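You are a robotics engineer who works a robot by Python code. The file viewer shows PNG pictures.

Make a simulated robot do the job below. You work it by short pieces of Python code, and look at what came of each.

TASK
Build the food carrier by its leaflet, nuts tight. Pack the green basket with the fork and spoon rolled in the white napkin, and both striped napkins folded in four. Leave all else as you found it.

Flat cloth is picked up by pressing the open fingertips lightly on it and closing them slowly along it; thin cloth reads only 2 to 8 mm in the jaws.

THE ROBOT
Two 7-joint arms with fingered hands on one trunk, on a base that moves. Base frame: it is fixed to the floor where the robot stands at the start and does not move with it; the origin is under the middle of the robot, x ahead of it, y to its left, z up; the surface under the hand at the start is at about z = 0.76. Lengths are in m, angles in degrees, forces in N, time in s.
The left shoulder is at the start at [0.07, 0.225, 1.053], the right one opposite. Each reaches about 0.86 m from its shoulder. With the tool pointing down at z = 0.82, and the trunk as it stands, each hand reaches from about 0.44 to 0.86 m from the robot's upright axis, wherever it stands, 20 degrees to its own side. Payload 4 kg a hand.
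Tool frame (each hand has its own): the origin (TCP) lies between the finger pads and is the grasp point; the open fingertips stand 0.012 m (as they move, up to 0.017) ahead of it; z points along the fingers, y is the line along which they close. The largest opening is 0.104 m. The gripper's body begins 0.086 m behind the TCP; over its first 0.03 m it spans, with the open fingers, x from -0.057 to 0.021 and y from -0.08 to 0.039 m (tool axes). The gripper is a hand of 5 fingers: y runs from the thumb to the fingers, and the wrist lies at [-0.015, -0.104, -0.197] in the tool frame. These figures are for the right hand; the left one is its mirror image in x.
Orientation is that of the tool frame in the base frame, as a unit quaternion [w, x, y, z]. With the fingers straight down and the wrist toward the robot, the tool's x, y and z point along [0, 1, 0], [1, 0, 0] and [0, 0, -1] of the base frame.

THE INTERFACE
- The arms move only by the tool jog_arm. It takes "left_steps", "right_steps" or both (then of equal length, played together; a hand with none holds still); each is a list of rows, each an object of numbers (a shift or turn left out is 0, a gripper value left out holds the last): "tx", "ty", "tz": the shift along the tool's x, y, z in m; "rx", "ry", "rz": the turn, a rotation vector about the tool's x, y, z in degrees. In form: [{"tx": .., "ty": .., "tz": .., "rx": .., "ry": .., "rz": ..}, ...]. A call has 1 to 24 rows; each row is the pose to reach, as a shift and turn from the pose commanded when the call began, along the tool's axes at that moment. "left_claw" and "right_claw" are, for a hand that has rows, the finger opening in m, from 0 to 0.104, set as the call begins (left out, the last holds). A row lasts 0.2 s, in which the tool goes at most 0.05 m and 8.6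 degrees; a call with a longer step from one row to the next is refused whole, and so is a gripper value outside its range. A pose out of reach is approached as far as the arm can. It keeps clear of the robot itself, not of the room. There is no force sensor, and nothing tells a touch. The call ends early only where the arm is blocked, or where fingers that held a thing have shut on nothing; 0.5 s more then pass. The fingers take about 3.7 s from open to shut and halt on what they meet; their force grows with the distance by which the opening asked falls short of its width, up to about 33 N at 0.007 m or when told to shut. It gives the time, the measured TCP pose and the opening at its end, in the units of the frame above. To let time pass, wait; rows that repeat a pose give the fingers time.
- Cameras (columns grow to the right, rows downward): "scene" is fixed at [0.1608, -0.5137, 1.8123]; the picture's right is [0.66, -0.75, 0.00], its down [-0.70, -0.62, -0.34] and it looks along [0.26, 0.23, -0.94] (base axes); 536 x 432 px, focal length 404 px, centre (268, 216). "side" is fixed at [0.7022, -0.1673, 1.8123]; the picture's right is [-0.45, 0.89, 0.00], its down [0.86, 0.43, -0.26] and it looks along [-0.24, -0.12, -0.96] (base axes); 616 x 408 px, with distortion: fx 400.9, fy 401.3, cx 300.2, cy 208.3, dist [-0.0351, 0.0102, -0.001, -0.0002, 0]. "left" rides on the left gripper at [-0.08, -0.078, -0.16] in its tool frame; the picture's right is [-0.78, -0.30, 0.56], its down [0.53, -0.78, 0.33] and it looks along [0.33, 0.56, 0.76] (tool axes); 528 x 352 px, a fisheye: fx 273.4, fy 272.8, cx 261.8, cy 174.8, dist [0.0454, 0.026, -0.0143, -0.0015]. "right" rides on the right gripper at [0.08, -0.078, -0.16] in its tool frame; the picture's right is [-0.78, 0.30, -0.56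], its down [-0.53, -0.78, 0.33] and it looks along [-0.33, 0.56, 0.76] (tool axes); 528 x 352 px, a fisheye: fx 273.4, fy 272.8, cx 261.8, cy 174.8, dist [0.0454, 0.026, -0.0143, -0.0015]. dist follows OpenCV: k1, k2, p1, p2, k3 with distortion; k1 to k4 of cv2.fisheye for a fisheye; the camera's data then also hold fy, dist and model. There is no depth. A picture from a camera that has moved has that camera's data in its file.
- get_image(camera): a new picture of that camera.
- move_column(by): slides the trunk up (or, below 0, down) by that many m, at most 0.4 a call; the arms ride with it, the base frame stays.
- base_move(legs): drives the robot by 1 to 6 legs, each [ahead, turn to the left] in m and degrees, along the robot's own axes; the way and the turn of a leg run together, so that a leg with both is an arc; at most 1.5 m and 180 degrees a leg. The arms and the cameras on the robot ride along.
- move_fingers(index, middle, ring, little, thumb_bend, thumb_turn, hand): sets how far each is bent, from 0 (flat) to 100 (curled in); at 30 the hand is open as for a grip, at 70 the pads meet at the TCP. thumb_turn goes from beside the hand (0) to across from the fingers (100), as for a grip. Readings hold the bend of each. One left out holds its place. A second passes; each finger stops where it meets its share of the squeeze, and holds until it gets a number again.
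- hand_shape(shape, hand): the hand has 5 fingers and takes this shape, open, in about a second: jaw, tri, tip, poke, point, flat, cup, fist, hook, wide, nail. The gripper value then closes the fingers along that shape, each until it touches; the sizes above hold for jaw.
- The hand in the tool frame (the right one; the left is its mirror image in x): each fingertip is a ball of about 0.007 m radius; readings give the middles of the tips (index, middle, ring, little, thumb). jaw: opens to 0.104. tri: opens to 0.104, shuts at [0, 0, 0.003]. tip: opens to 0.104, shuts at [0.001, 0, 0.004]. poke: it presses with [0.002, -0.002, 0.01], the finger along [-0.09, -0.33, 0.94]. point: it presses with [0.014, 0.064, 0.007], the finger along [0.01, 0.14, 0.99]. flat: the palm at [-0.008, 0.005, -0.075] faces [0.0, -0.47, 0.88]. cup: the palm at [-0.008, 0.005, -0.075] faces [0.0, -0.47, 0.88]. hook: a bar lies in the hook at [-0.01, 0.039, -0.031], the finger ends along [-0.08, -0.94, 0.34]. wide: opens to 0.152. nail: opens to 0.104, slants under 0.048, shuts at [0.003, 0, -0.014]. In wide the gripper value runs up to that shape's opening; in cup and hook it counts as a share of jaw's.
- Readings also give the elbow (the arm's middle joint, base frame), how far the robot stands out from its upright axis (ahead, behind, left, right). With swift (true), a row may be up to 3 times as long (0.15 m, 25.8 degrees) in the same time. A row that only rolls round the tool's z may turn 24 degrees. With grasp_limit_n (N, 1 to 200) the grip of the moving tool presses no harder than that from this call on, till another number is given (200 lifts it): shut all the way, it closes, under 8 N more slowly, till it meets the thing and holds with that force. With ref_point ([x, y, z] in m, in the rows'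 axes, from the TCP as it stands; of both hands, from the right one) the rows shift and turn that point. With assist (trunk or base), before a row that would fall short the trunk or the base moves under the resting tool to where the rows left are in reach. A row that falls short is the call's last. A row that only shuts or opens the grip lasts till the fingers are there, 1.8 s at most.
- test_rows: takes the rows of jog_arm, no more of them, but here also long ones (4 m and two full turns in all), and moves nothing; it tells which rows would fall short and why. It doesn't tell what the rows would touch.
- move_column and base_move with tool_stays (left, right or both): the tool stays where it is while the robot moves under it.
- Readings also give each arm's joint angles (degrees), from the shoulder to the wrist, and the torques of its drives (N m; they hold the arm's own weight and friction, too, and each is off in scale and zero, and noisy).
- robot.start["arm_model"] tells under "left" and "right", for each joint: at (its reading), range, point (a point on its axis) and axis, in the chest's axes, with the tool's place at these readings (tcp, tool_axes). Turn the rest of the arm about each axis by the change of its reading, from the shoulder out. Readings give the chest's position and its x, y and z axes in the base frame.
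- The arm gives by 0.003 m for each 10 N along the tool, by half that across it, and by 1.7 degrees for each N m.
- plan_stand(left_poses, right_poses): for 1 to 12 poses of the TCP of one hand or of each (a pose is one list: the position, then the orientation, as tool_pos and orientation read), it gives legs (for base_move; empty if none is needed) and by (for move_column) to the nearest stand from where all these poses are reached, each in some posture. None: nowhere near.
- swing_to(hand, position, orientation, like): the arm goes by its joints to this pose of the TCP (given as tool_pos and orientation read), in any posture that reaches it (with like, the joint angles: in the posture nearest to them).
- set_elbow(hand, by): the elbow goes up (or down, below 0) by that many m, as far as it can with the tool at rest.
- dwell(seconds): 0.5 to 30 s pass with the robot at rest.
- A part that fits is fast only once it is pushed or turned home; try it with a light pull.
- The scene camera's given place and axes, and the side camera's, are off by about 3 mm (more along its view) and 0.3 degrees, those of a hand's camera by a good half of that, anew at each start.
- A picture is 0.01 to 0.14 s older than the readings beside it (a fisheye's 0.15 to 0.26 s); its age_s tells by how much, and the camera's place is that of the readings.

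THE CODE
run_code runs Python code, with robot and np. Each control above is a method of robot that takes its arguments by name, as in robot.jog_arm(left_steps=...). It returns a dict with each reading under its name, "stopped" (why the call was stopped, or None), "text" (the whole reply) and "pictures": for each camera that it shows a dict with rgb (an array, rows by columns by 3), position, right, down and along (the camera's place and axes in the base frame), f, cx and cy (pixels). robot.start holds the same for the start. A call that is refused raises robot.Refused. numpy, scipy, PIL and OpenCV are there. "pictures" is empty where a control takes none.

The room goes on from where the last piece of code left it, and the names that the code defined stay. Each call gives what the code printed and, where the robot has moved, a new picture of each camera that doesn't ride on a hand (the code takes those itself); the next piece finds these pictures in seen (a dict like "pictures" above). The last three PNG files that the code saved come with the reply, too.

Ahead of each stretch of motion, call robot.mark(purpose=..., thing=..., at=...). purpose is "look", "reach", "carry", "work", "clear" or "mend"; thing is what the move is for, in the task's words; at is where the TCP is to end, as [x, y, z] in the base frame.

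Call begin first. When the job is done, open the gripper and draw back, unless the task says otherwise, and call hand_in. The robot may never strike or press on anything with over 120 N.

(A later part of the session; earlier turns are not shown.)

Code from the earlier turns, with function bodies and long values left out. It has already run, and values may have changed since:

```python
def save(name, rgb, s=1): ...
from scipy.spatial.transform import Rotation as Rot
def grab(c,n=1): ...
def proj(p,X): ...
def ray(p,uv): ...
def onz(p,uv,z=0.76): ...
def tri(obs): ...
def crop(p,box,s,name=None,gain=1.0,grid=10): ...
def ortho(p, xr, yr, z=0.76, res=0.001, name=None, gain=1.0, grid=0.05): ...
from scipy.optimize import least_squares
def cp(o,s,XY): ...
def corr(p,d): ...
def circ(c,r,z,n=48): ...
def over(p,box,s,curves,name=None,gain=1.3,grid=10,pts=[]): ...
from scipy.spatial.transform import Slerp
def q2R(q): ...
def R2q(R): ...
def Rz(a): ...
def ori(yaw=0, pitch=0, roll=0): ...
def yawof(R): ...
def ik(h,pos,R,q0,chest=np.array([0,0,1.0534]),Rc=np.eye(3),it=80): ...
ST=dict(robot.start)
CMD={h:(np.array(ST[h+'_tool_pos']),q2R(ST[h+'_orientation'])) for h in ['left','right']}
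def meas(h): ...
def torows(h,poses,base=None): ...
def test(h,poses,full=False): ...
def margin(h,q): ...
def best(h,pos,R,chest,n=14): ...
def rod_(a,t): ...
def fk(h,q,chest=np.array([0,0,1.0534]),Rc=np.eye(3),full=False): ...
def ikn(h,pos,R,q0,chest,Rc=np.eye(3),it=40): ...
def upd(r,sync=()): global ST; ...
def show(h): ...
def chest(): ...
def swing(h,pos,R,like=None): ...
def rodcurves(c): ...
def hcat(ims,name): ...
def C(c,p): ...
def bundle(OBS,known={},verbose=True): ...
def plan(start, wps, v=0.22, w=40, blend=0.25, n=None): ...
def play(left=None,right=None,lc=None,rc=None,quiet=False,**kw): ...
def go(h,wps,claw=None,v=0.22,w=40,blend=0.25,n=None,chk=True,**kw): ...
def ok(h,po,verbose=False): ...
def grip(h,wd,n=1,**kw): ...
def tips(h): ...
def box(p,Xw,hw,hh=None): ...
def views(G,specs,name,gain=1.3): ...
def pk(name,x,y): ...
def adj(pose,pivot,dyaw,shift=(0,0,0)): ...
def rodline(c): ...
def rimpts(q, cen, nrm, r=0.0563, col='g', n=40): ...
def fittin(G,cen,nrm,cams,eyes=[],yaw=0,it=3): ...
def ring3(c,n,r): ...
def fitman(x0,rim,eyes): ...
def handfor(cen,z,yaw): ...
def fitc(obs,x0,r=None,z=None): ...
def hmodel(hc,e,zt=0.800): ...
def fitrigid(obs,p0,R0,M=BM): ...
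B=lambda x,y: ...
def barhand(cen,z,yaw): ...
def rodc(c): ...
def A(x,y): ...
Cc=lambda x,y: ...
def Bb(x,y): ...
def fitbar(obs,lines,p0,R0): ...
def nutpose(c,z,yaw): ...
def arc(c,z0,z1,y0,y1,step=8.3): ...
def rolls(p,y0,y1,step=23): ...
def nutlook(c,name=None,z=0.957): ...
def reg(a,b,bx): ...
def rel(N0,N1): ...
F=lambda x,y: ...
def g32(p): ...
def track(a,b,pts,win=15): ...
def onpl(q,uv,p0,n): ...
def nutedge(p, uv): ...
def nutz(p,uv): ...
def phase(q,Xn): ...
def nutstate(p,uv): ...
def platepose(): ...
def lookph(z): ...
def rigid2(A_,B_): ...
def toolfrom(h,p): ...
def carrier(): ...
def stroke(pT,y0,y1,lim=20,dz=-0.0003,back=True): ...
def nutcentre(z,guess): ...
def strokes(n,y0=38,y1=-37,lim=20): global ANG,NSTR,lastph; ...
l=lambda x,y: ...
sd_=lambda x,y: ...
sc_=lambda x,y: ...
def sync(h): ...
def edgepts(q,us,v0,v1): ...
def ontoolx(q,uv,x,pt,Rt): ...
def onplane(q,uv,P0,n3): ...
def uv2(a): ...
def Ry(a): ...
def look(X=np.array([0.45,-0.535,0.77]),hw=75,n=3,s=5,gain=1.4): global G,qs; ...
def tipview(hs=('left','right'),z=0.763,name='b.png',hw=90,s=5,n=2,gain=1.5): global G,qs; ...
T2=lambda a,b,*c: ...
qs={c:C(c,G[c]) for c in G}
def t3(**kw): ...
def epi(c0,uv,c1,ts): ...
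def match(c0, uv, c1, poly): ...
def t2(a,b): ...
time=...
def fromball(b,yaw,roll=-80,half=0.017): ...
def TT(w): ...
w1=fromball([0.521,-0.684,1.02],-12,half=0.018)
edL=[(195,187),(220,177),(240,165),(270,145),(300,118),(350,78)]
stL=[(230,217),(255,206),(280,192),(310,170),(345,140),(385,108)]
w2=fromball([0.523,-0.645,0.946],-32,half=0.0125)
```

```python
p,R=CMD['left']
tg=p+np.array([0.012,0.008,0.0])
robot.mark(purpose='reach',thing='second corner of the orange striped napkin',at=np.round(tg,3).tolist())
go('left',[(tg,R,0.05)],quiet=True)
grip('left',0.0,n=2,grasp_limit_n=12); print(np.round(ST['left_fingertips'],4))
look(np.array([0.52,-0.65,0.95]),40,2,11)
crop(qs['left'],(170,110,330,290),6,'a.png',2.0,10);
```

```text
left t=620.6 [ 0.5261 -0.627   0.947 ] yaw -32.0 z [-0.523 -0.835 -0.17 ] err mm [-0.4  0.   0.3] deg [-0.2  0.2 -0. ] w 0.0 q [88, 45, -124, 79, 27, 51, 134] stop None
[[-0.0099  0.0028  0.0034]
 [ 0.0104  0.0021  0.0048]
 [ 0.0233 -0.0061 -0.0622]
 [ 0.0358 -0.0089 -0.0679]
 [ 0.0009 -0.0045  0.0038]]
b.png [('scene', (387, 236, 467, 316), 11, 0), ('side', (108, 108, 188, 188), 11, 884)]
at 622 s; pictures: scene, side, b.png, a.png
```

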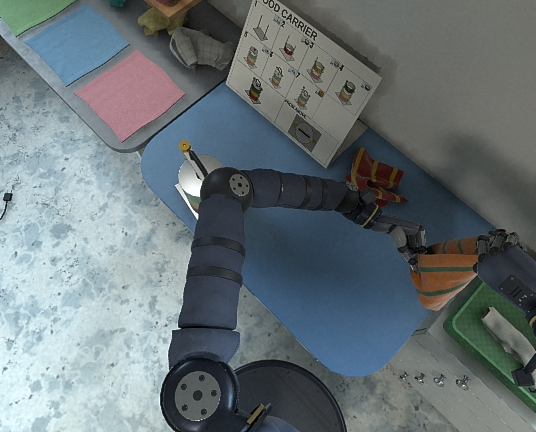

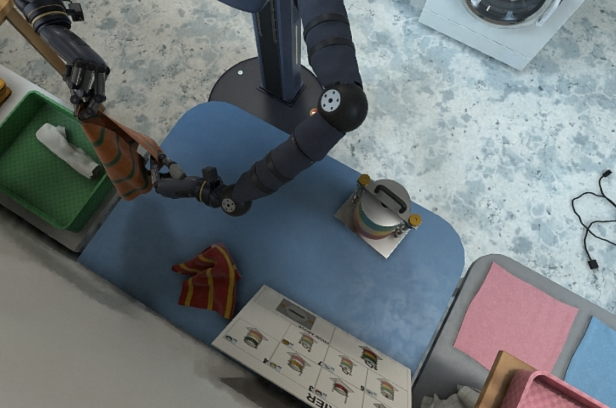

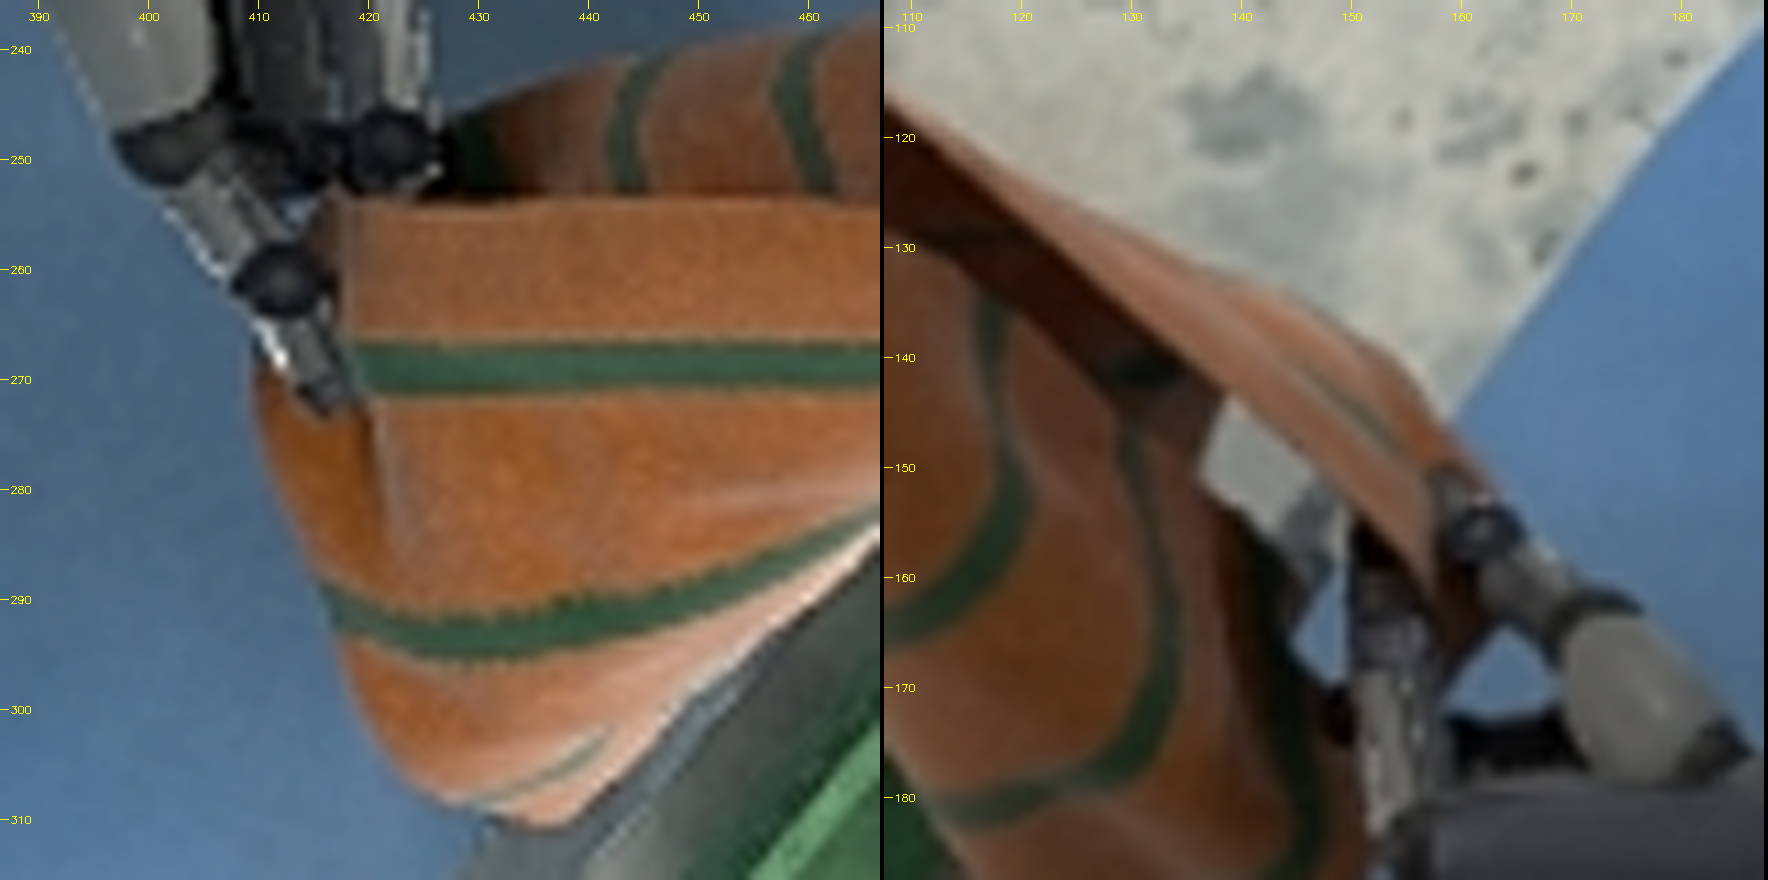

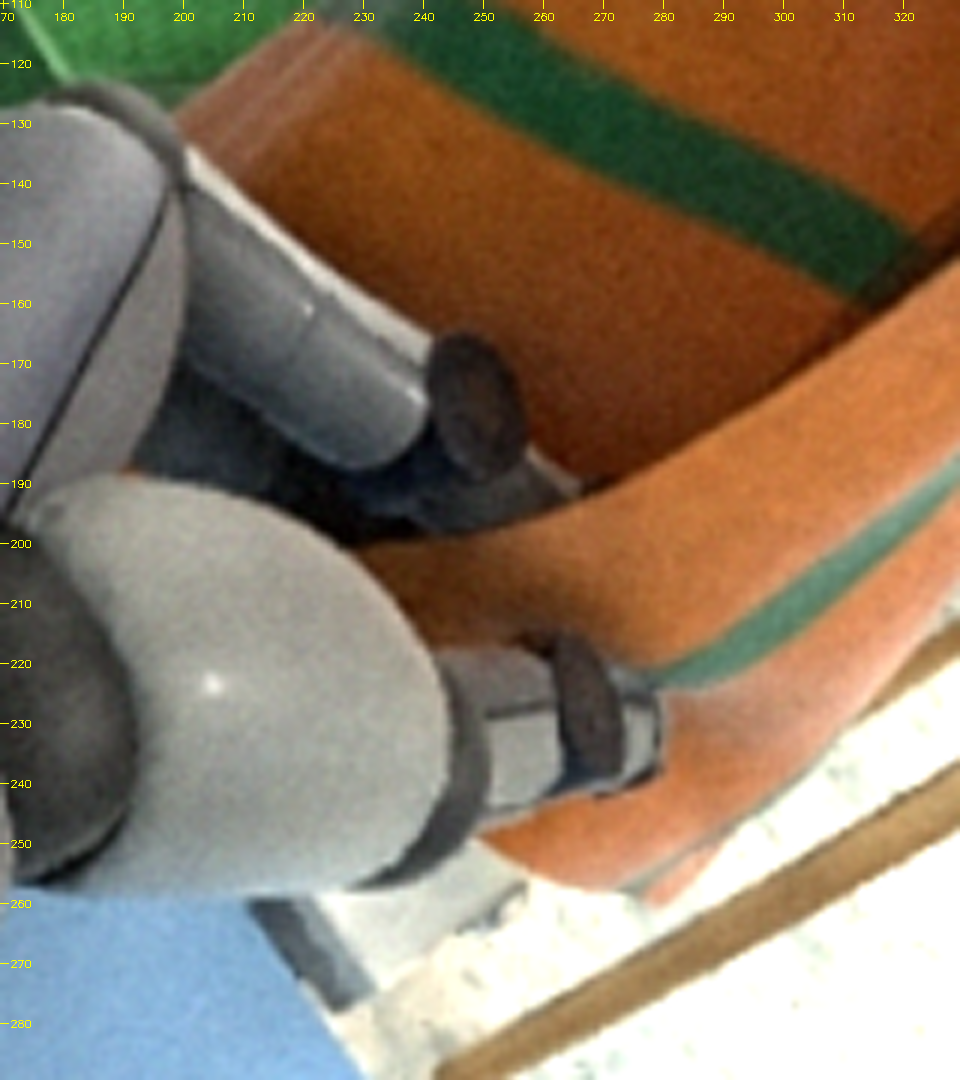

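```python
def spread(pr1,Rr1,Rl1,rad0,rad1,N,dirend=np.array([0,1,0.])):
    p0,R0=CMD['right']; l0,L0=CMD['left']; d0=(l0-p0)/np.linalg.norm(l0-p0)
    sr=Slerp([0,1],Rot.from_matrix([R0,Rr1])); sl=Slerp([0,1],Rot.from_matrix([L0,Rl1]))
    om=np.arccos(d0@dirend); PR=[];PL=[]
    for k in range(1,N+1):
        t=k/N; s=0.5*t+0.5*(3*t*t-2*t**3)
        p=p0+(np.array(pr1)-p0)*np.array([s,s,s*s])
        d=(np.sin((1-s)*om)*d0+np.sin(s*om)*dirend)/np.sin(om)
        rad=rad0+(rad1-rad0)*s-0.012*np.sin(np.pi*s)
        PR.append((p,sr(s).as_matrix())); PL.append((p+d*rad,sl(s).as_matrix()))
    return PL,PR
for rl in (10,20):
  for x in (0.46,0.50):
    pl,pr=spread([x,-0.69,1.08],ori(0,22,rl),ori(0,22,-rl),0.230,0.230,20)
    print(rl,x,ok('left',pl),ok('right',pr), max(np.degrees(Rot.from_matrix(a[1].T@b[1]).magnitude()) for a,b in zip(pr[:-1],pr[1:])))
```

```text
left hand would fall short: row 10, 11, 12, 13, 14, 15, 16, 17, 18, 19, 20 (row 10: joint 3, 7 at its end (1 is at the shoulder); short by 0.013 m and 4.0 degrees; another posture of the arm reaches the last pose; with assist the robot looks for a place from which the rows are in reach)
10 0.46 False True 6.750349087961713
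left hand would fall short: row 10, 11, 12, 13, 14, 15, 16, 17, 18, 19, 20 (row 10: joint 3, 7 at its end (1 is at the shoulder); short by 0.006 m and 2.0 degrees; another posture of the arm reaches the last pose; with assist the robot looks for a place from which the rows are in reach)
10 0.5 False True 6.750349087961713
left hand would fall short: row 11, 12, 13, 14, 15, 16, 17, 18, 19, 20 (row 11: joint 3, 7 at its end (1 is at the shoulder); short by 0.014 m and 5.0 degrees; another posture of the arm reaches the last pose; with assist the robot looks for a place from which the rows are in reach)
20 0.46 False True 6.943616615584853
left hand would fall short: row 11, 12, 13, 14, 15, 16, 17, 18, 19, 20 (row 11: joint 3, 7 at its end (1 is at the shoulder); short by 0.007 m and 2.0 degrees; another posture of the arm reaches the last pose; with assist the robot looks for a place from which the rows are in reach)
20 0.5 False True 6.943616615584853
at 622 s; pictures: scene, side
```

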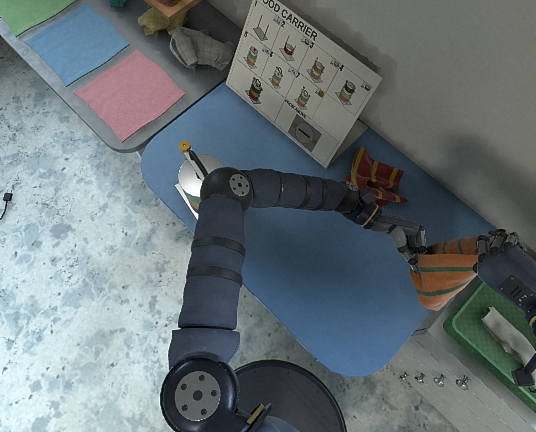

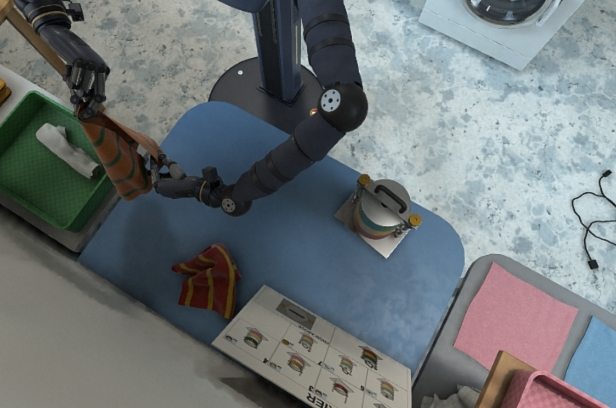

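```python
def reori(po,R0,mids):
    ts=[0]+[m[0] for m in mids]; sl=Slerp(ts,Rot.from_matrix([R0]+[m[1] for m in mids])); N=len(po); out=[]
    for k,(p,_) in enumerate(po):
        t=(k+1)/N; tt=np.clip(t+np.linspace(-0.06,0.06,5),0,ts[-1]) if k<N-1 else [ts[-1]]
        out.append((p,sl(tt).mean().as_matrix()))
    return out
pl0,pr=spread([0.47,-0.69,1.08],ori(0,22,12),ori(0,22,-12),0.230,0.230,20)
Rf=ori(0,22,-12)
for nm,mids in [('a',[(0.5,ori(-5,30,-50)),(1,Rf)]),('b',[(0.5,ori(-20,35,-45)),(1,Rf)]),('c',[(0.5,ori(5,5,-70)),(1,Rf)]),('d',[(0.4,ori(-10,40,-60)),(1,Rf)]),('e',[(0.6,ori(0,22,-20)),(1,Rf)]),('f',[(0.35,ori(10,20,-75)),(1,Rf)]),('g',[(0.5,ori(-15,45,-50)),(1,ori(0,35,-20))])]:
    pl=reori(pl0,CMD['left'][1],mids)
    mx=max(np.degrees(Rot.from_matrix(a[1].T@b[1]).magnitude()) for a,b in zip([CMD['left']]+pl[:-1],pl))
    print(nm,round(mx,1),ok('left',pl))
```

```text
a 5.6 True
b 5.5 True
c 6.2 True
d 6.8 True
left hand would fall short: row 7, 8, 9, 10, 11, 12, 13, 14, 15, 16, 17, 18, 19, 20 (row 7: joint 3 at its end (1 is at the shoulder); short by 0.005 m and 2.0 degrees; another posture of the arm reaches the last pose; with assist the robot looks for a place from which the rows are in reach)
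e 6.5 False
f 7.0 True
g 6.2 True
at 622 s; pictures: scene, side
```

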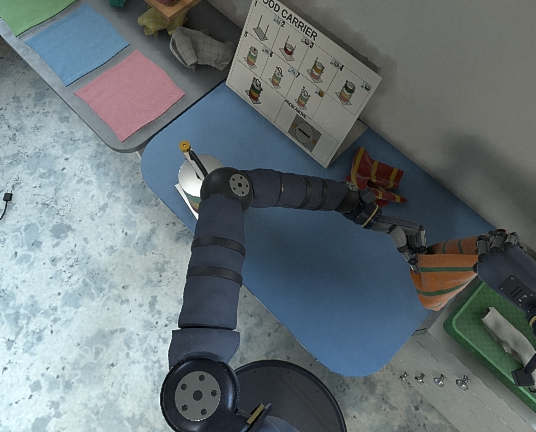

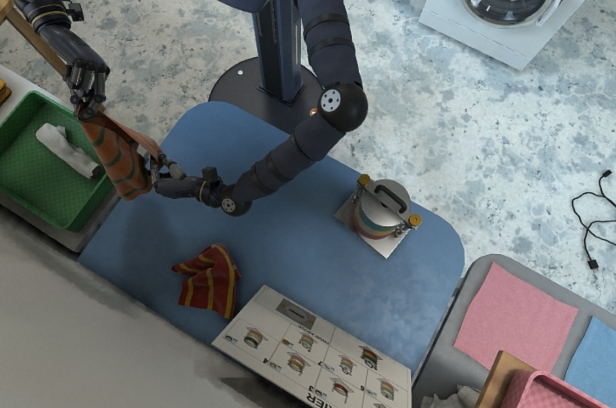

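```python
pl=reori(pl0,CMD['left'][1],[(0.5,ori(-5,30,-50)),(1,Rf)])
if ok('left',pl) and ok('right',pr):
    robot.mark(purpose='work',thing='orange striped napkin',at=np.round(pr[-1][0],3).tolist())
    play(left=pl,right=pr); print(ST['left_elbow'],ST['right_elbow'])
    time.sleep(1.5)
    look(np.array([0.47,-0.575,0.97]),110,1,4)
```

```text
left t=627.9 [ 0.4698 -0.4594  1.0798] yaw -0.2 z [ 0.365 -0.21  -0.907] err mm [-0.2  0.6 -0.2] deg [-0.   0.  -0.2] w 0.0 q [-6, 106, 12, 142, 48, -49, 87] stop None
right t=627.9 [ 0.4694 -0.6887  1.0796] yaw 0.2 z [ 0.367  0.206 -0.907] err mm [-0.6  1.3 -0.4] deg [-0.2 -0.1  0.1] w 0.0 q [84, 22, -74, 127, 33, -96, 90] stop None
[0.123, -0.153, 1.257] [0.333, -1.044, 1.141]
b.png [('scene', (277, 159, 497, 379), 4, 0), ('side', (74, 30, 294, 250), 4, 884)]
at 629 s; pictures: scene, side, a.png, b.png
```

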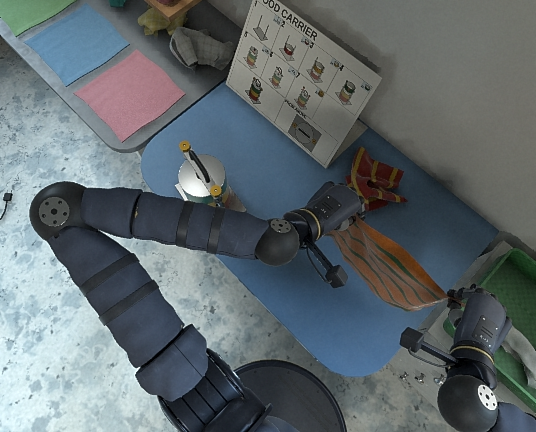

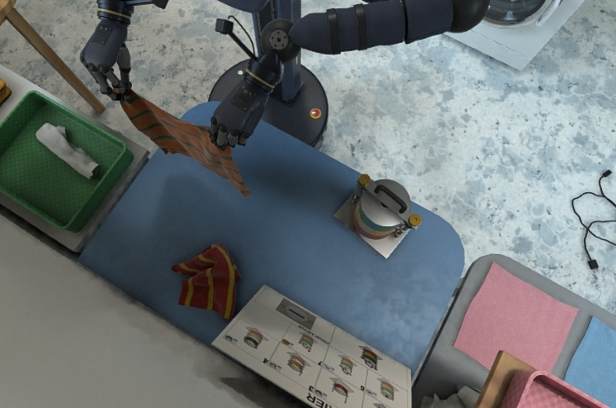

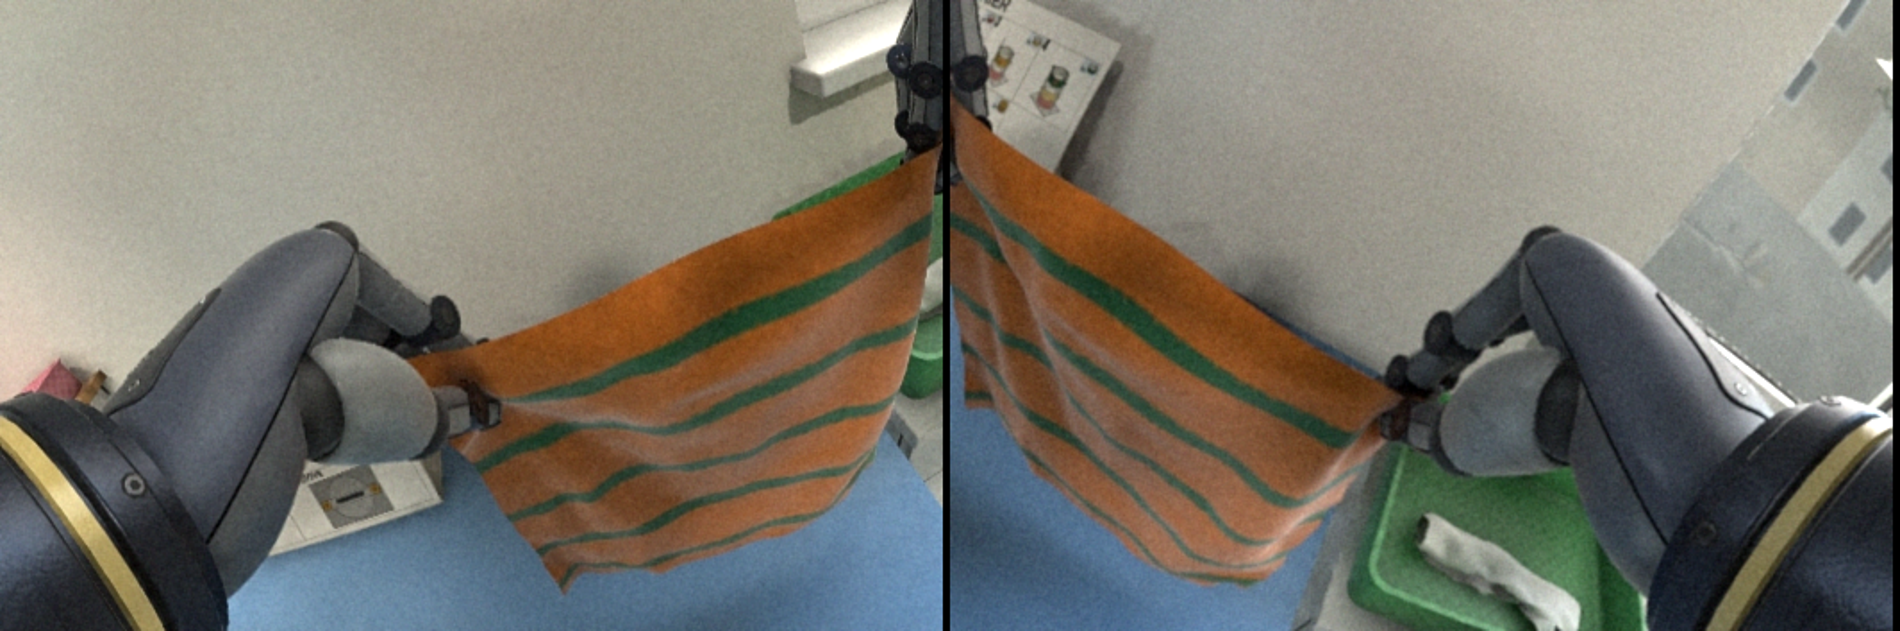

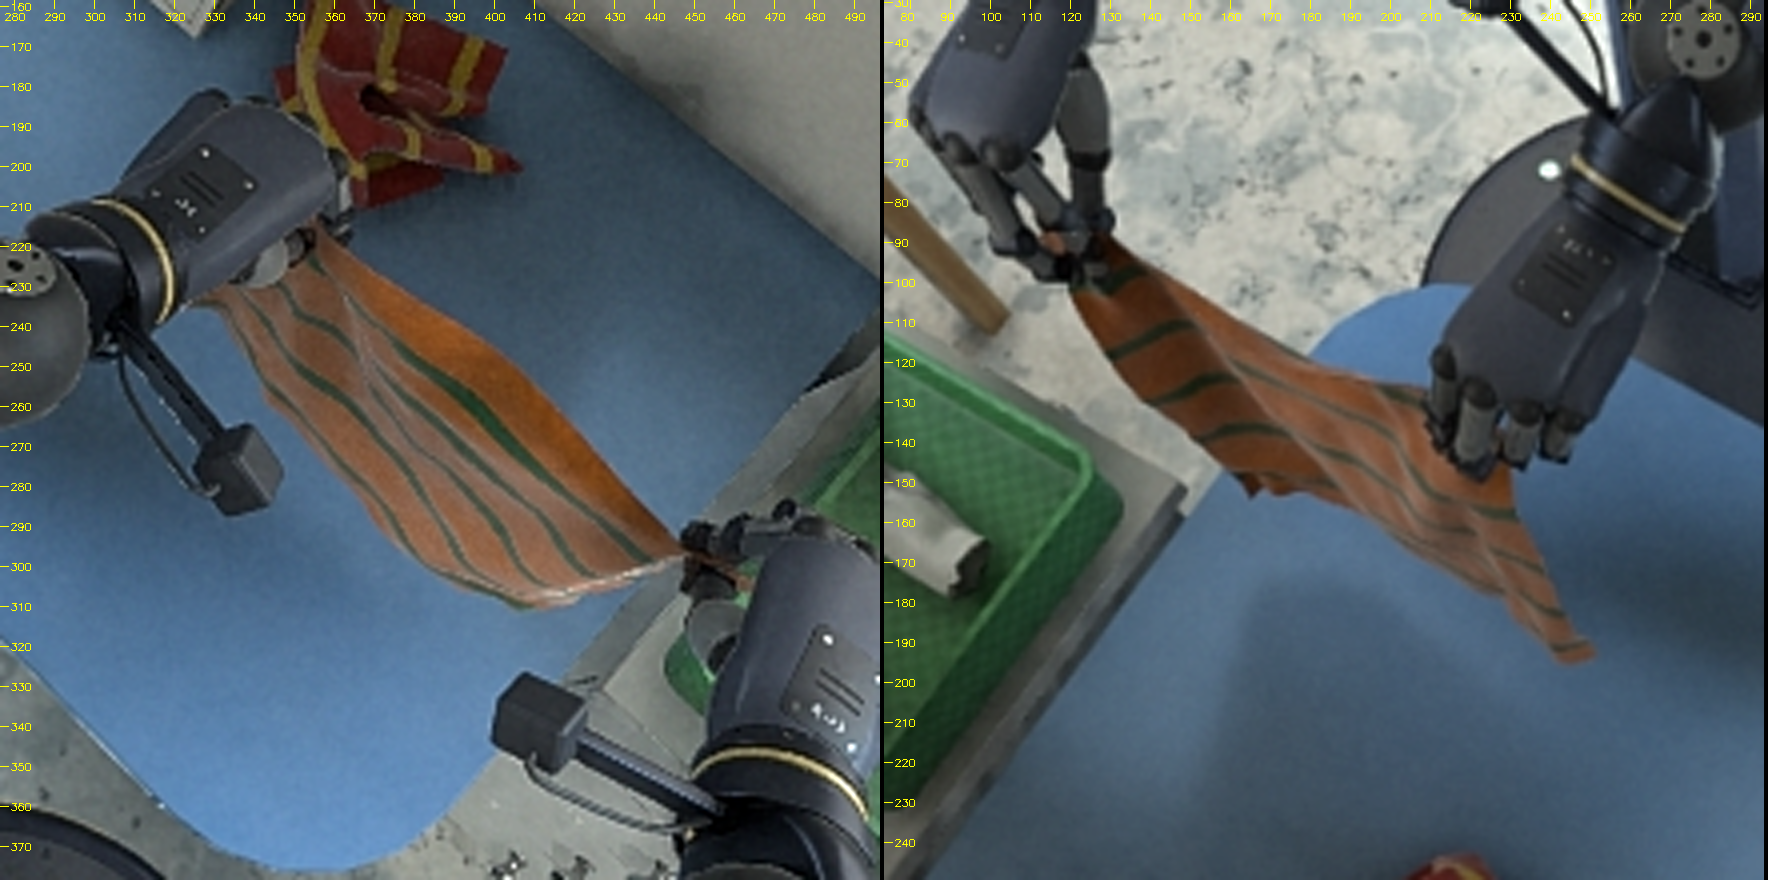

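```python
look(np.array([0.47,-0.575,0.97]),110,3,4)
s=1060/1900
topL=np.array([(415,358),(470,347),(540,320),(610,292),(700,250),(800,212),(880,180),(940,148)])*s
P_=[match('scene',uv,'left',topL)[:2] for uv in [(358,217),(370,226),(385,236),(402,248),(420,266),(435,283),(446,295)]]
for p in P_: print(p)
Pp=np.array([p[0] for p in P_]); print(np.linalg.norm(np.diff(Pp,axis=0),axis=1).sum(),np.linalg.norm(Pp[0]-Pp[-1]))
stL=np.array([(510,402),(560,392),(640,365),(720,330),(800,298),(870,262),(930,222)])*s
P_=[match('scene',uv,'left',stL)[:2] for uv in [(356,224),(368,239),(385,252),(402,267),(420,284),(437,298)]]
for p in P_: print(p)
Pp=np.array([p[0] for p in P_]); print(np.linalg.norm(np.diff(Pp,axis=0),axis=1).sum(),np.linalg.norm(Pp[0]-Pp[-1]))
print('Q',t3(left=(565*s,594*s),side=(250,194)),t3(left=(565*s,594*s),right=((967-950)*s,409*s)))
print('R',t3(left=(877*s,452*s),side=(165.5,154)))
```

```text
b.png [('scene', (277, 159, 497, 379), 4, 0), ('side', (74, 30, 294, 250), 4, 884)]
(array([ 0.4615, -0.4675,  1.1126]), 0.01)
(array([ 0.4652, -0.4942,  1.1051]), 0.0)
(array([ 0.4716, -0.5263,  1.0961]), 0.27)
(array([ 0.4756, -0.5638,  1.0908]), 0.29)
(array([ 0.4707, -0.6079,  1.0877]), 0.23)
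(array([ 0.4617, -0.6454,  1.0895]), 0.14)
(array([ 0.4543, -0.6707,  1.0948]), 0.04)
0.20998295882258372 0.204105168969333
(array([ 0.4635, -0.4716,  1.076 ]), 1.63)
(array([ 0.4538, -0.5061,  1.0768]), 0.04)
(array([ 0.4589, -0.5458,  1.0653]), 0.16)
(array([ 0.4591, -0.5873,  1.0583]), 0.14)
(array([ 0.4544, -0.6311,  1.0587]), 0.13)
(array([ 0.4519, -0.6684,  1.0623]), 0.01)
0.20118872903175483 0.1976170286184872
Q ([0.484, -0.413, 0.825], [1.19, 0.67]) ([0.482, -0.412, 0.826], [0.02, 0.02])
R ([0.48, -0.692, 0.794], [4.3, 2.5])
at 629 s; pictures: a.png, b.png
```

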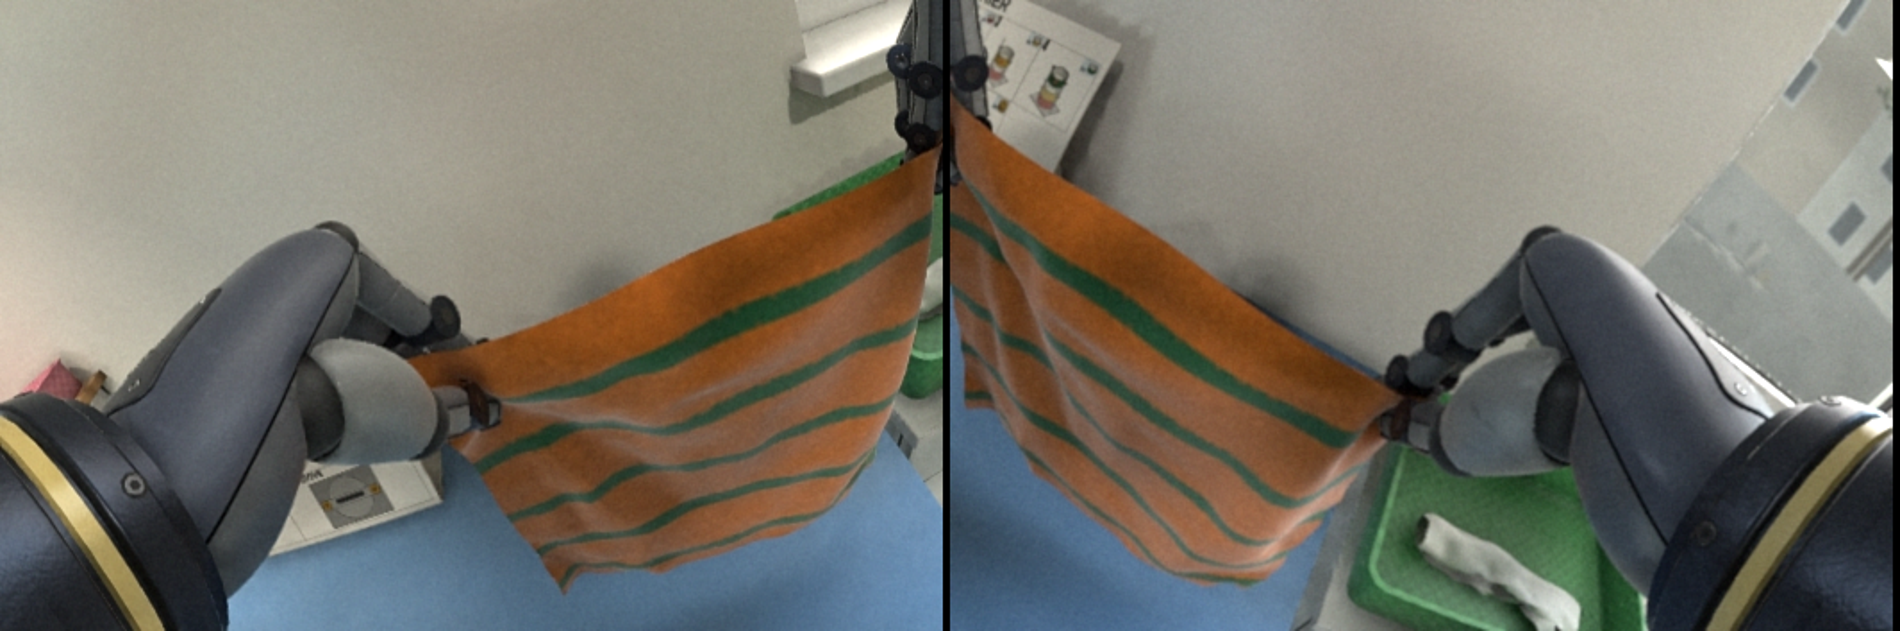

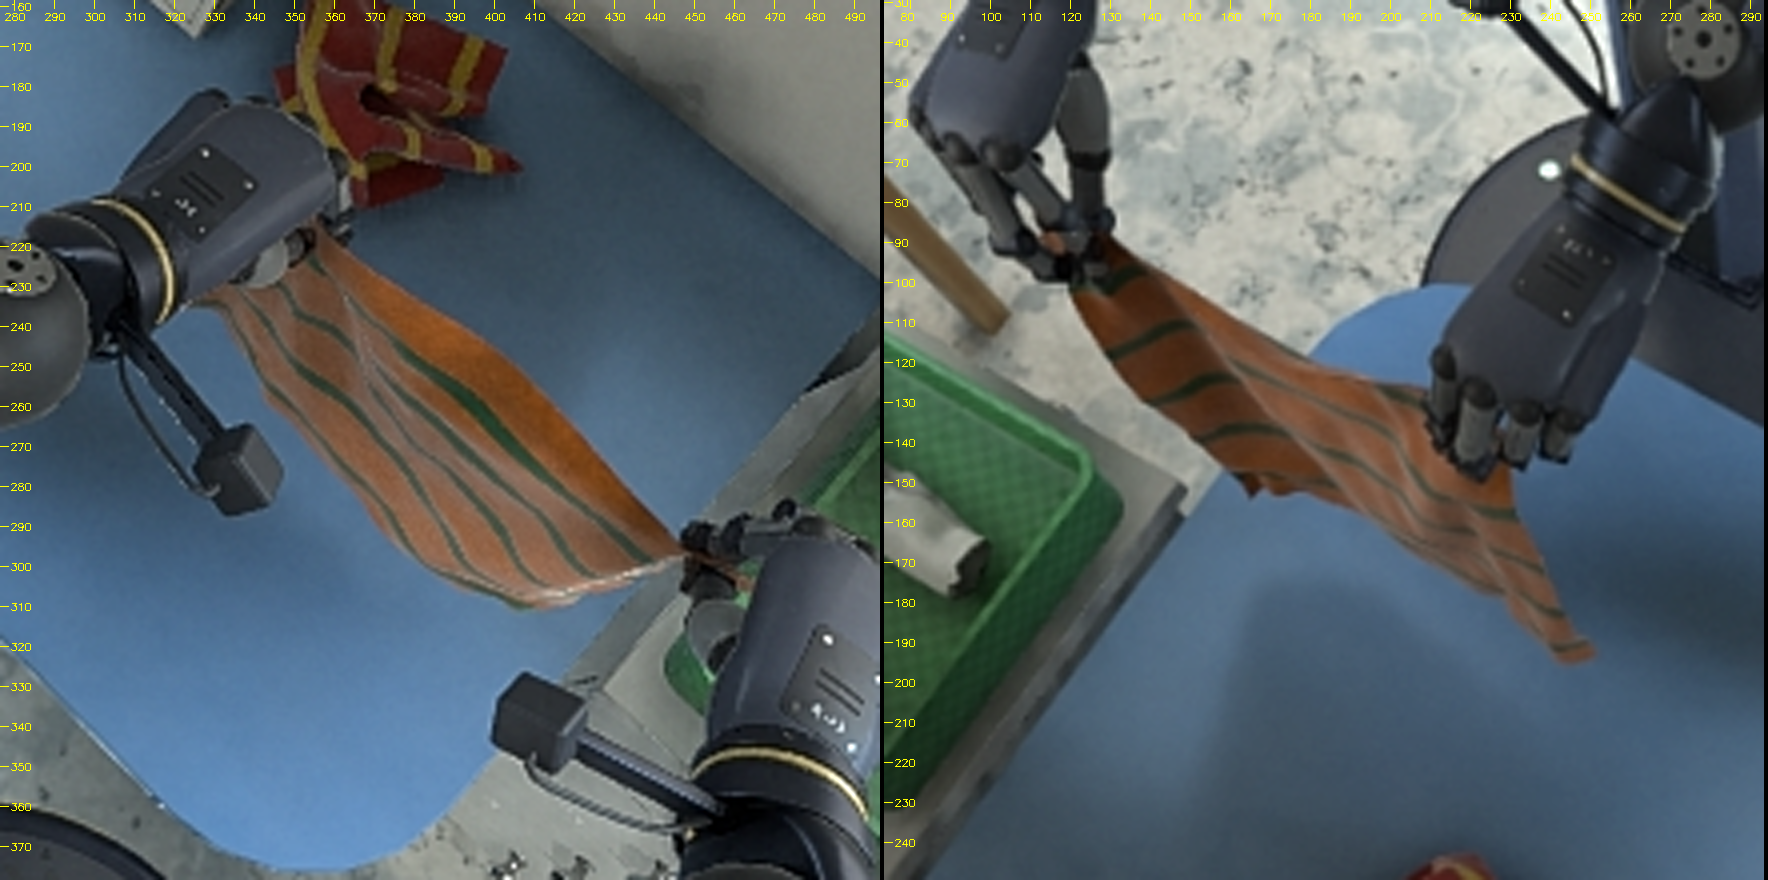

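```python
YR,YL=-0.690,-0.4555
def both(wps,dz=0.017,dx=0.0,rl=12,v=0.12,w=30):
    pr=plan(CMD['right'],[([x,YR,z],ori(0,p,rl)) for x,z,p in wps],v=v,w=w,blend=0.35)
    pl=plan(CMD['left'],[([x+dx,YL,z-dz],ori(0,p,-rl)) for x,z,p in wps],v=v,w=w,blend=0.35)
    n=max(len(pr),len(pl))
    pr=plan(CMD['right'],[([x,YR,z],ori(0,p,rl)) for x,z,p in wps],v=v,w=w,blend=0.35,n=n)
    pl=plan(CMD['left'],[([x+dx,YL,z-dz],ori(0,p,-rl)) for x,z,p in wps],v=v,w=w,blend=0.35,n=n)
    return pl,pr
W=[(0.435,1.055,8),(0.48,1.022,8),(0.55,0.965,10),(0.625,0.895,12)]
pl,pr=both(W); a=ok('left',pl); b=ok('right',pr); print(len(pl),a,b,np.round([(p[0][0]-q[0][0]) for p,q in zip(pl,pr)],3))
pl2,pr2=both(W+[(0.57,0.875,20),(0.52,0.835,26),(0.485,0.80,30)]); print(ok('left',pl2),ok('right',pr2))
```

```text
15 True True [0. 0. 0. 0. 0. 0. 0. 0. 0. 0. 0. 0. 0. 0. 0.]
left hand would fall short: row 19, 20, 21, 22 (row 19: joint 1, 2, 7 at its end (1 is at the shoulder); short by 0.02 m and 2.0 degrees; another posture of the arm reaches the last pose; with assist the robot looks for a place from which the rows are in reach)
False True
at 629 s; pictures: scene, side
```

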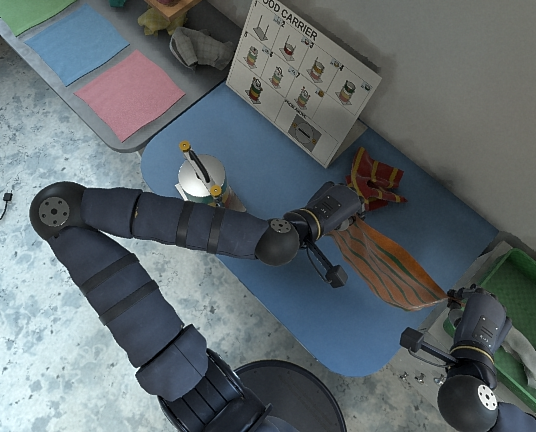

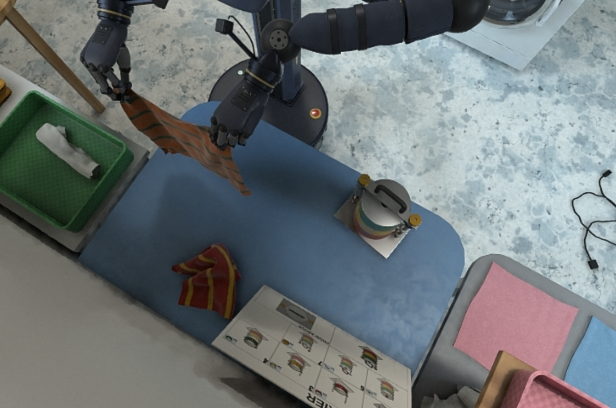

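```python
def tl(po):
    if len(po)>24: po=[po[int(round(i))] for i in np.linspace(0,len(po)-1,24)]
    return robot.test_rows(left_steps=torows('left',po))['text'].split('\n')[0][:150]
for pe,rl,yw in [(30,12,0),(22,12,0),(15,12,0),(30,25,0),(22,25,0),(30,0,0),(30,12,-12),(30,12,12)]:
    wp=[([x,YL,z-0.017],ori(0,p,-12)) for x,z,p in W]+[([0.575,YL,0.858],ori(yw/3,12+(pe-12)/3,-(12+(rl-12)/3))),([0.50,YL,0.783],ori(yw,pe,-rl)),([0.46,YL,0.80],ori(yw,pe,-rl))]
    print(pe,rl,yw,tl(plan(CMD['left'],wp,v=0.12)))
print(robot.start['arm_model']['left']['range'])
```

```text
30 12 0 left hand would fall short: row 18, 19, 20, 21, 22, 23 (row 18: joint 1, 2, 7 at its end (1 is at the shoulder); short by 0.005 m and 1.0 degrees; ano
22 12 0 left hand would fall short: row 19, 20, 21, 22, 23 (row 19: joint 1, 2, 7 at its end (1 is at the shoulder); short by 0.013 m and 1.0 degrees; another
15 12 0 left hand would fall short: row 20, 21, 22, 23 (row 20: joint 1, 2, 7 at its end (1 is at the shoulder); short by 0.018 m and 0.0 degrees; another pos
30 25 0 left hand would fall short: row 18, 19, 20, 21, 22, 23 (row 18: joint 1, 7 at its end (1 is at the shoulder); short by 0.015 m and 2.0 degrees; anothe
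22 25 0 left hand would fall short: row 18, 19, 20, 21, 22, 23 (row 18: joint 1, 7 at its end (1 is at the shoulder); short by 0.004 m and 0.0 degrees; anothe
30 0 0 left hand would fall short: row 18, 19, 20, 21, 22, 23 (row 18: joint 1, 2 at its end (1 is at the shoulder); short by 0.009 m and 1.0 degrees; anothe
30 12 -12 left hand would fall short: row 19, 20, 21, 22, 23 (row 19: joint 1, 7 at its end (1 is at the shoulder); short by 0.025 m and 3.0 degrees; another po
30 12 12 left hand would fall short: row 18, 19, 20, 21, 22, 23 (row 18: joint 1, 2 at its end (1 is at the shoulder); short by 0.012 m and 2.0 degrees; anothe
[[-66.0, 170.0], [-23.0, 147.0], [-147.0, 147.0], [2.0, 144.0], [-164.0, 164.0], [-115.0, 115.0], [-172.0, 172.0]]
at 629 s; pictures: scene, side
```

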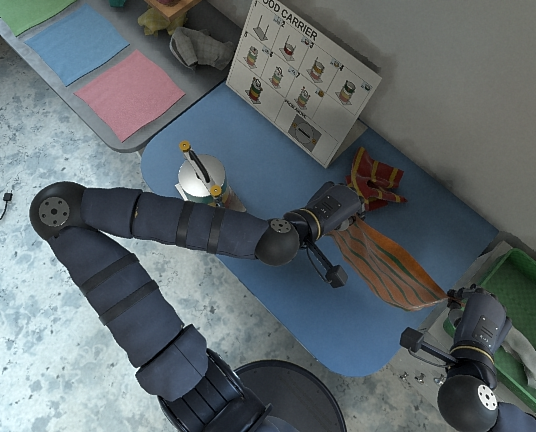

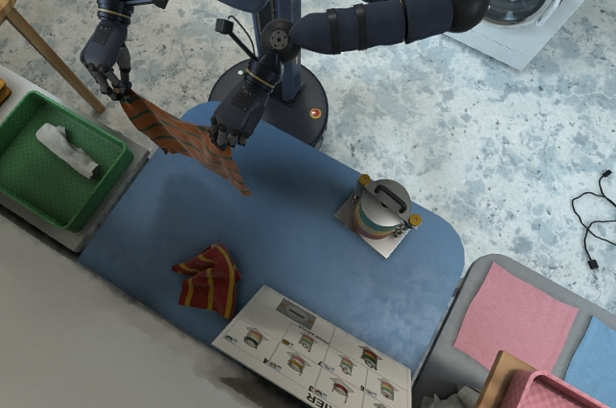

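```python
robot.mark(purpose='work',thing='orange striped napkin',at=np.round(CMD['left'][0],3).tolist())
r=upd(robot.set_elbow(hand='left',by=-0.15)); show('left'); print(ST['left_elbow'])
pl,pr=both(W); a=ok('left',pl); b=ok('right',pr); print(len(pl),a,b)
pl2,pr2=both(W+[(0.57,0.875,20),(0.52,0.835,26),(0.485,0.80,30),(0.45,0.81,30)]); c=ok('left',pl2); d=ok('right',pr2); print(c,d)
if a and b and c and d:
    robot.mark(purpose='work',thing='orange striped napkin',at=np.round(pr[-1][0],3).tolist())
    play(left=pl,right=pr); print(ST['left_elbow'],ST['right_elbow'])
    look(np.array([0.54,-0.575,0.8]),110,2,4)
```

```text
left t=631.3 [ 0.4701 -0.46    1.0807] yaw -0.2 z [ 0.365 -0.21  -0.907] err mm [ 0.1 -0.   0.7] deg [-0.   0.  -0.2] w 0.0 q [-55, 95, 68, 142, 51, -60, 75] stop None
[0.136, -0.143, 1.183]
15 True True
left hand would fall short: row 19, 20, 21, 22, 23, 24 (row 19: joint 1, 2, 7 at its end (1 is at the shoulder); short by 0.012 m and 1.0 degrees; another posture of the arm reaches the last pose; with assist the robot looks for a place from which the rows are in reach)
False True
at 632 s; pictures: scene, side
```

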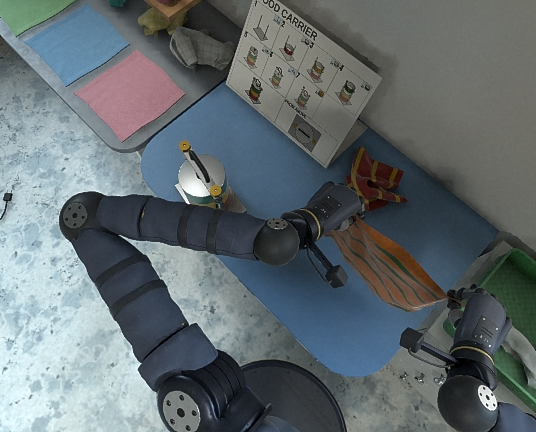

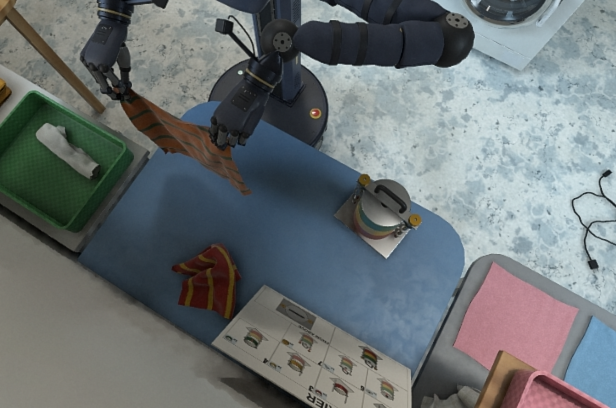

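```python
r=robot.test_rows(left_steps=torows('left',[pl2[int(round(i))] for i in np.linspace(0,len(pl2)-1,24)])); print(r['text'])
```

```text
left hand would fall short: row 19, 20, 21, 22, 23, 24 (row 19: joint 1, 2, 7 at its end (1 is at the shoulder); short by 0.012 m and 1.0 degrees; another posture of the arm reaches the last pose; with assist the robot looks for a place from which the rows are in reach)
left fingertips at the last pose, as now bent (base frame): [[0.454, -0.466, 0.793], [0.453, -0.446, 0.788], [0.417, -0.417, 0.843], [0.415, -0.405, 0.843], [0.449, -0.456, 0.788]]
at 632 s; pictures: scene, side
```

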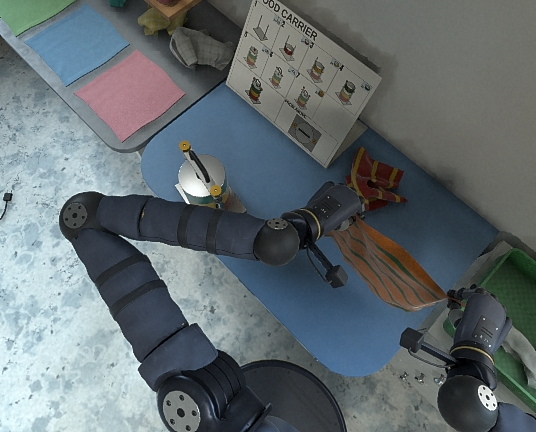

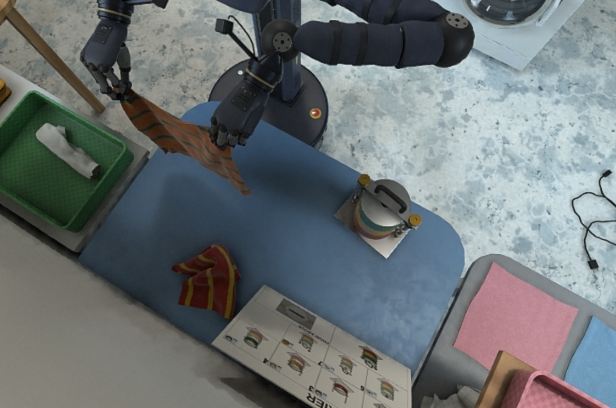

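```python
ch,Rc=chest(); q0=np.array(ST['left_joint angles'],float); p0,R0=fk('left',q0,ch,Rc); print(np.round(p0,4),np.round(meas('left')[0],4))
for seed in [(110,85,-95,142,51,-60,75),(70,80,-55,142,53,-66,68),(40,75,-28,142,55,-72,60),(25,65,-15,142,58,-80,50),(15,55,-8,142,60,-88,42)]:
    q1,e=ik('left',p0,R0,seed,ch,Rc) if False else (None,None)
    def res(q):
        p,R=fk('left',q,ch,Rc); return np.r_[(p-p0)*1000,Rot.from_matrix(R@R0.T).as_rotvec()*300,(q[0]-seed[0])*0.1]
    q1=least_squares(res,seed).x
    path=[fk('left',q0+(q1-q0)*t,ch,Rc,True) for t in np.linspace(0,1,21)]
    D=np.array([p[0]-p0 for p in path]); A_=[np.degrees(Rot.from_matrix(p[1]@R0.T).magnitude()) for p in path]
    print(np.round(q1),'dev min',np.round(D.min(0)*1000),'max',np.round(D.max(0)*1000),'deg',round(max(A_),1),'elbow',np.round(path[-1][2][3],3))
```

```text
[ 0.4701 -0.4598  1.081 ] [ 0.4701 -0.46    1.0807]
[110.  86. -97. 142.  51. -61.  74.] dev min [-2. -0. -3.] max [ 0. 28.  1.] deg 4.5 elbow [ 0.138 -0.143  1.176]
[ 70.  85. -55. 142.  52. -64.  71.] dev min [-2. -0. -2.] max [ 0. 30.  1.] deg 4.4 elbow [ 0.143 -0.144  1.158]
[ 40.  80. -23. 142.  52. -69.  67.] dev min [-2. -0. -2.] max [ 0. 39.  1.] deg 5.6 elbow [ 0.152 -0.149  1.123]
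[ 27.  55.   0. 142.  48. -89.  50.] dev min [-10.   0. -13.] max [ 0. 89.  4.] deg 13.0 elbow [ 0.194 -0.204  1.005]
[ 27.  55.   0. 142.  48. -89.  50.] dev min [-10.   0. -13.] max [ 0. 89.  4.] deg 13.0 elbow [ 0.194 -0.204  1.006]
at 632 s; pictures: none, as the robot has not moved
```

```python
for dzz in (0.06,0.10,0.14):
    W2=W+[(0.625,0.895+dzz,12)]+[(x,z+dzz,p) for x,z,p in [(0.57,0.875,20),(0.52,0.835,26),(0.49,0.80,30),(0.45,0.81,30)]]
    pl2,pr2=both(W2); print(dzz,ok('left',pl2),ok('right',pr2))
```

```text
left hand would fall short: row 22, 23, 24 (row 22: joint 1, 2, 7 at its end (1 is at the shoulder); short by 0.009 m and 1.0 degrees; another posture of the arm reaches the last pose; with assist the robot looks for a place from which the rows are in reach)
0.06 False True
0.1 True True
0.14 True True
at 632 s; pictures: scene, side
```

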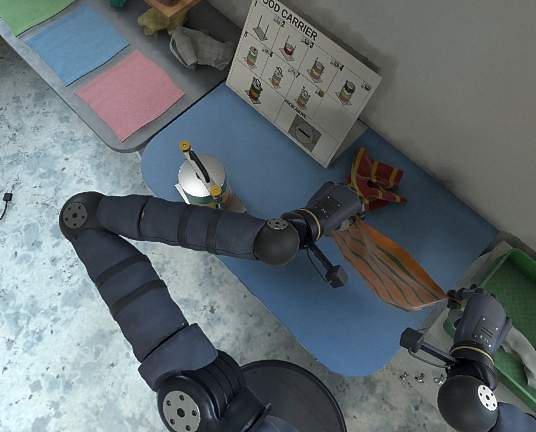

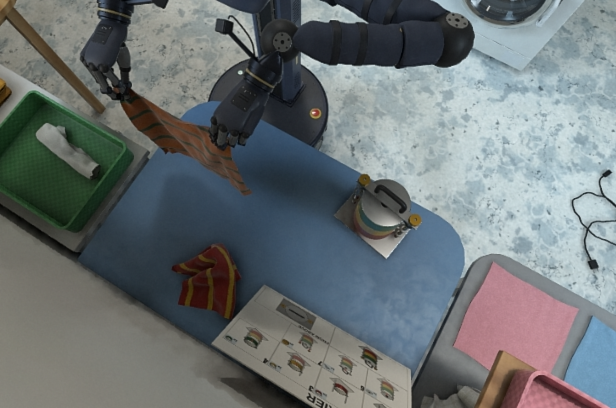

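```python
pl,pr=both(W)
if ok('left',pl) and ok('right',pr):
    robot.mark(purpose='work',thing='orange striped napkin',at=np.round(pr[-1][0],3).tolist())
    play(left=pl,right=pr); print(ST['left_elbow'],ST['right_elbow'])
    look(np.array([0.54,-0.575,0.8]),110,2,4)
```

```text
left t=635.3 [ 0.6244 -0.4557  0.8786] yaw 0.0 z [ 0.199 -0.206 -0.958] err mm [-0.6 -0.2  0.6] deg [0.1 0.2 0. ] w 0.0 q [-66, 132, 32, 101, 20, -25, 118] stop None
right t=635.3 [ 0.6236 -0.6888  0.895 ] yaw 0.1 z [ 0.202  0.207 -0.957] err mm [-1.4  1.2  0. ] deg [-0.1  0.1  0.1] w 0.0 q [70, 16, -81, 86, 28, -62, 77] stop None
[0.301, -0.245, 1.242] [0.326, -1.013, 1.058]
b.png [('scene', (275, 153, 495, 373), 4, 0), ('side', (78, 79, 298, 299), 4, 884)]
at 636 s; pictures: scene, side, a.png, b.png
```

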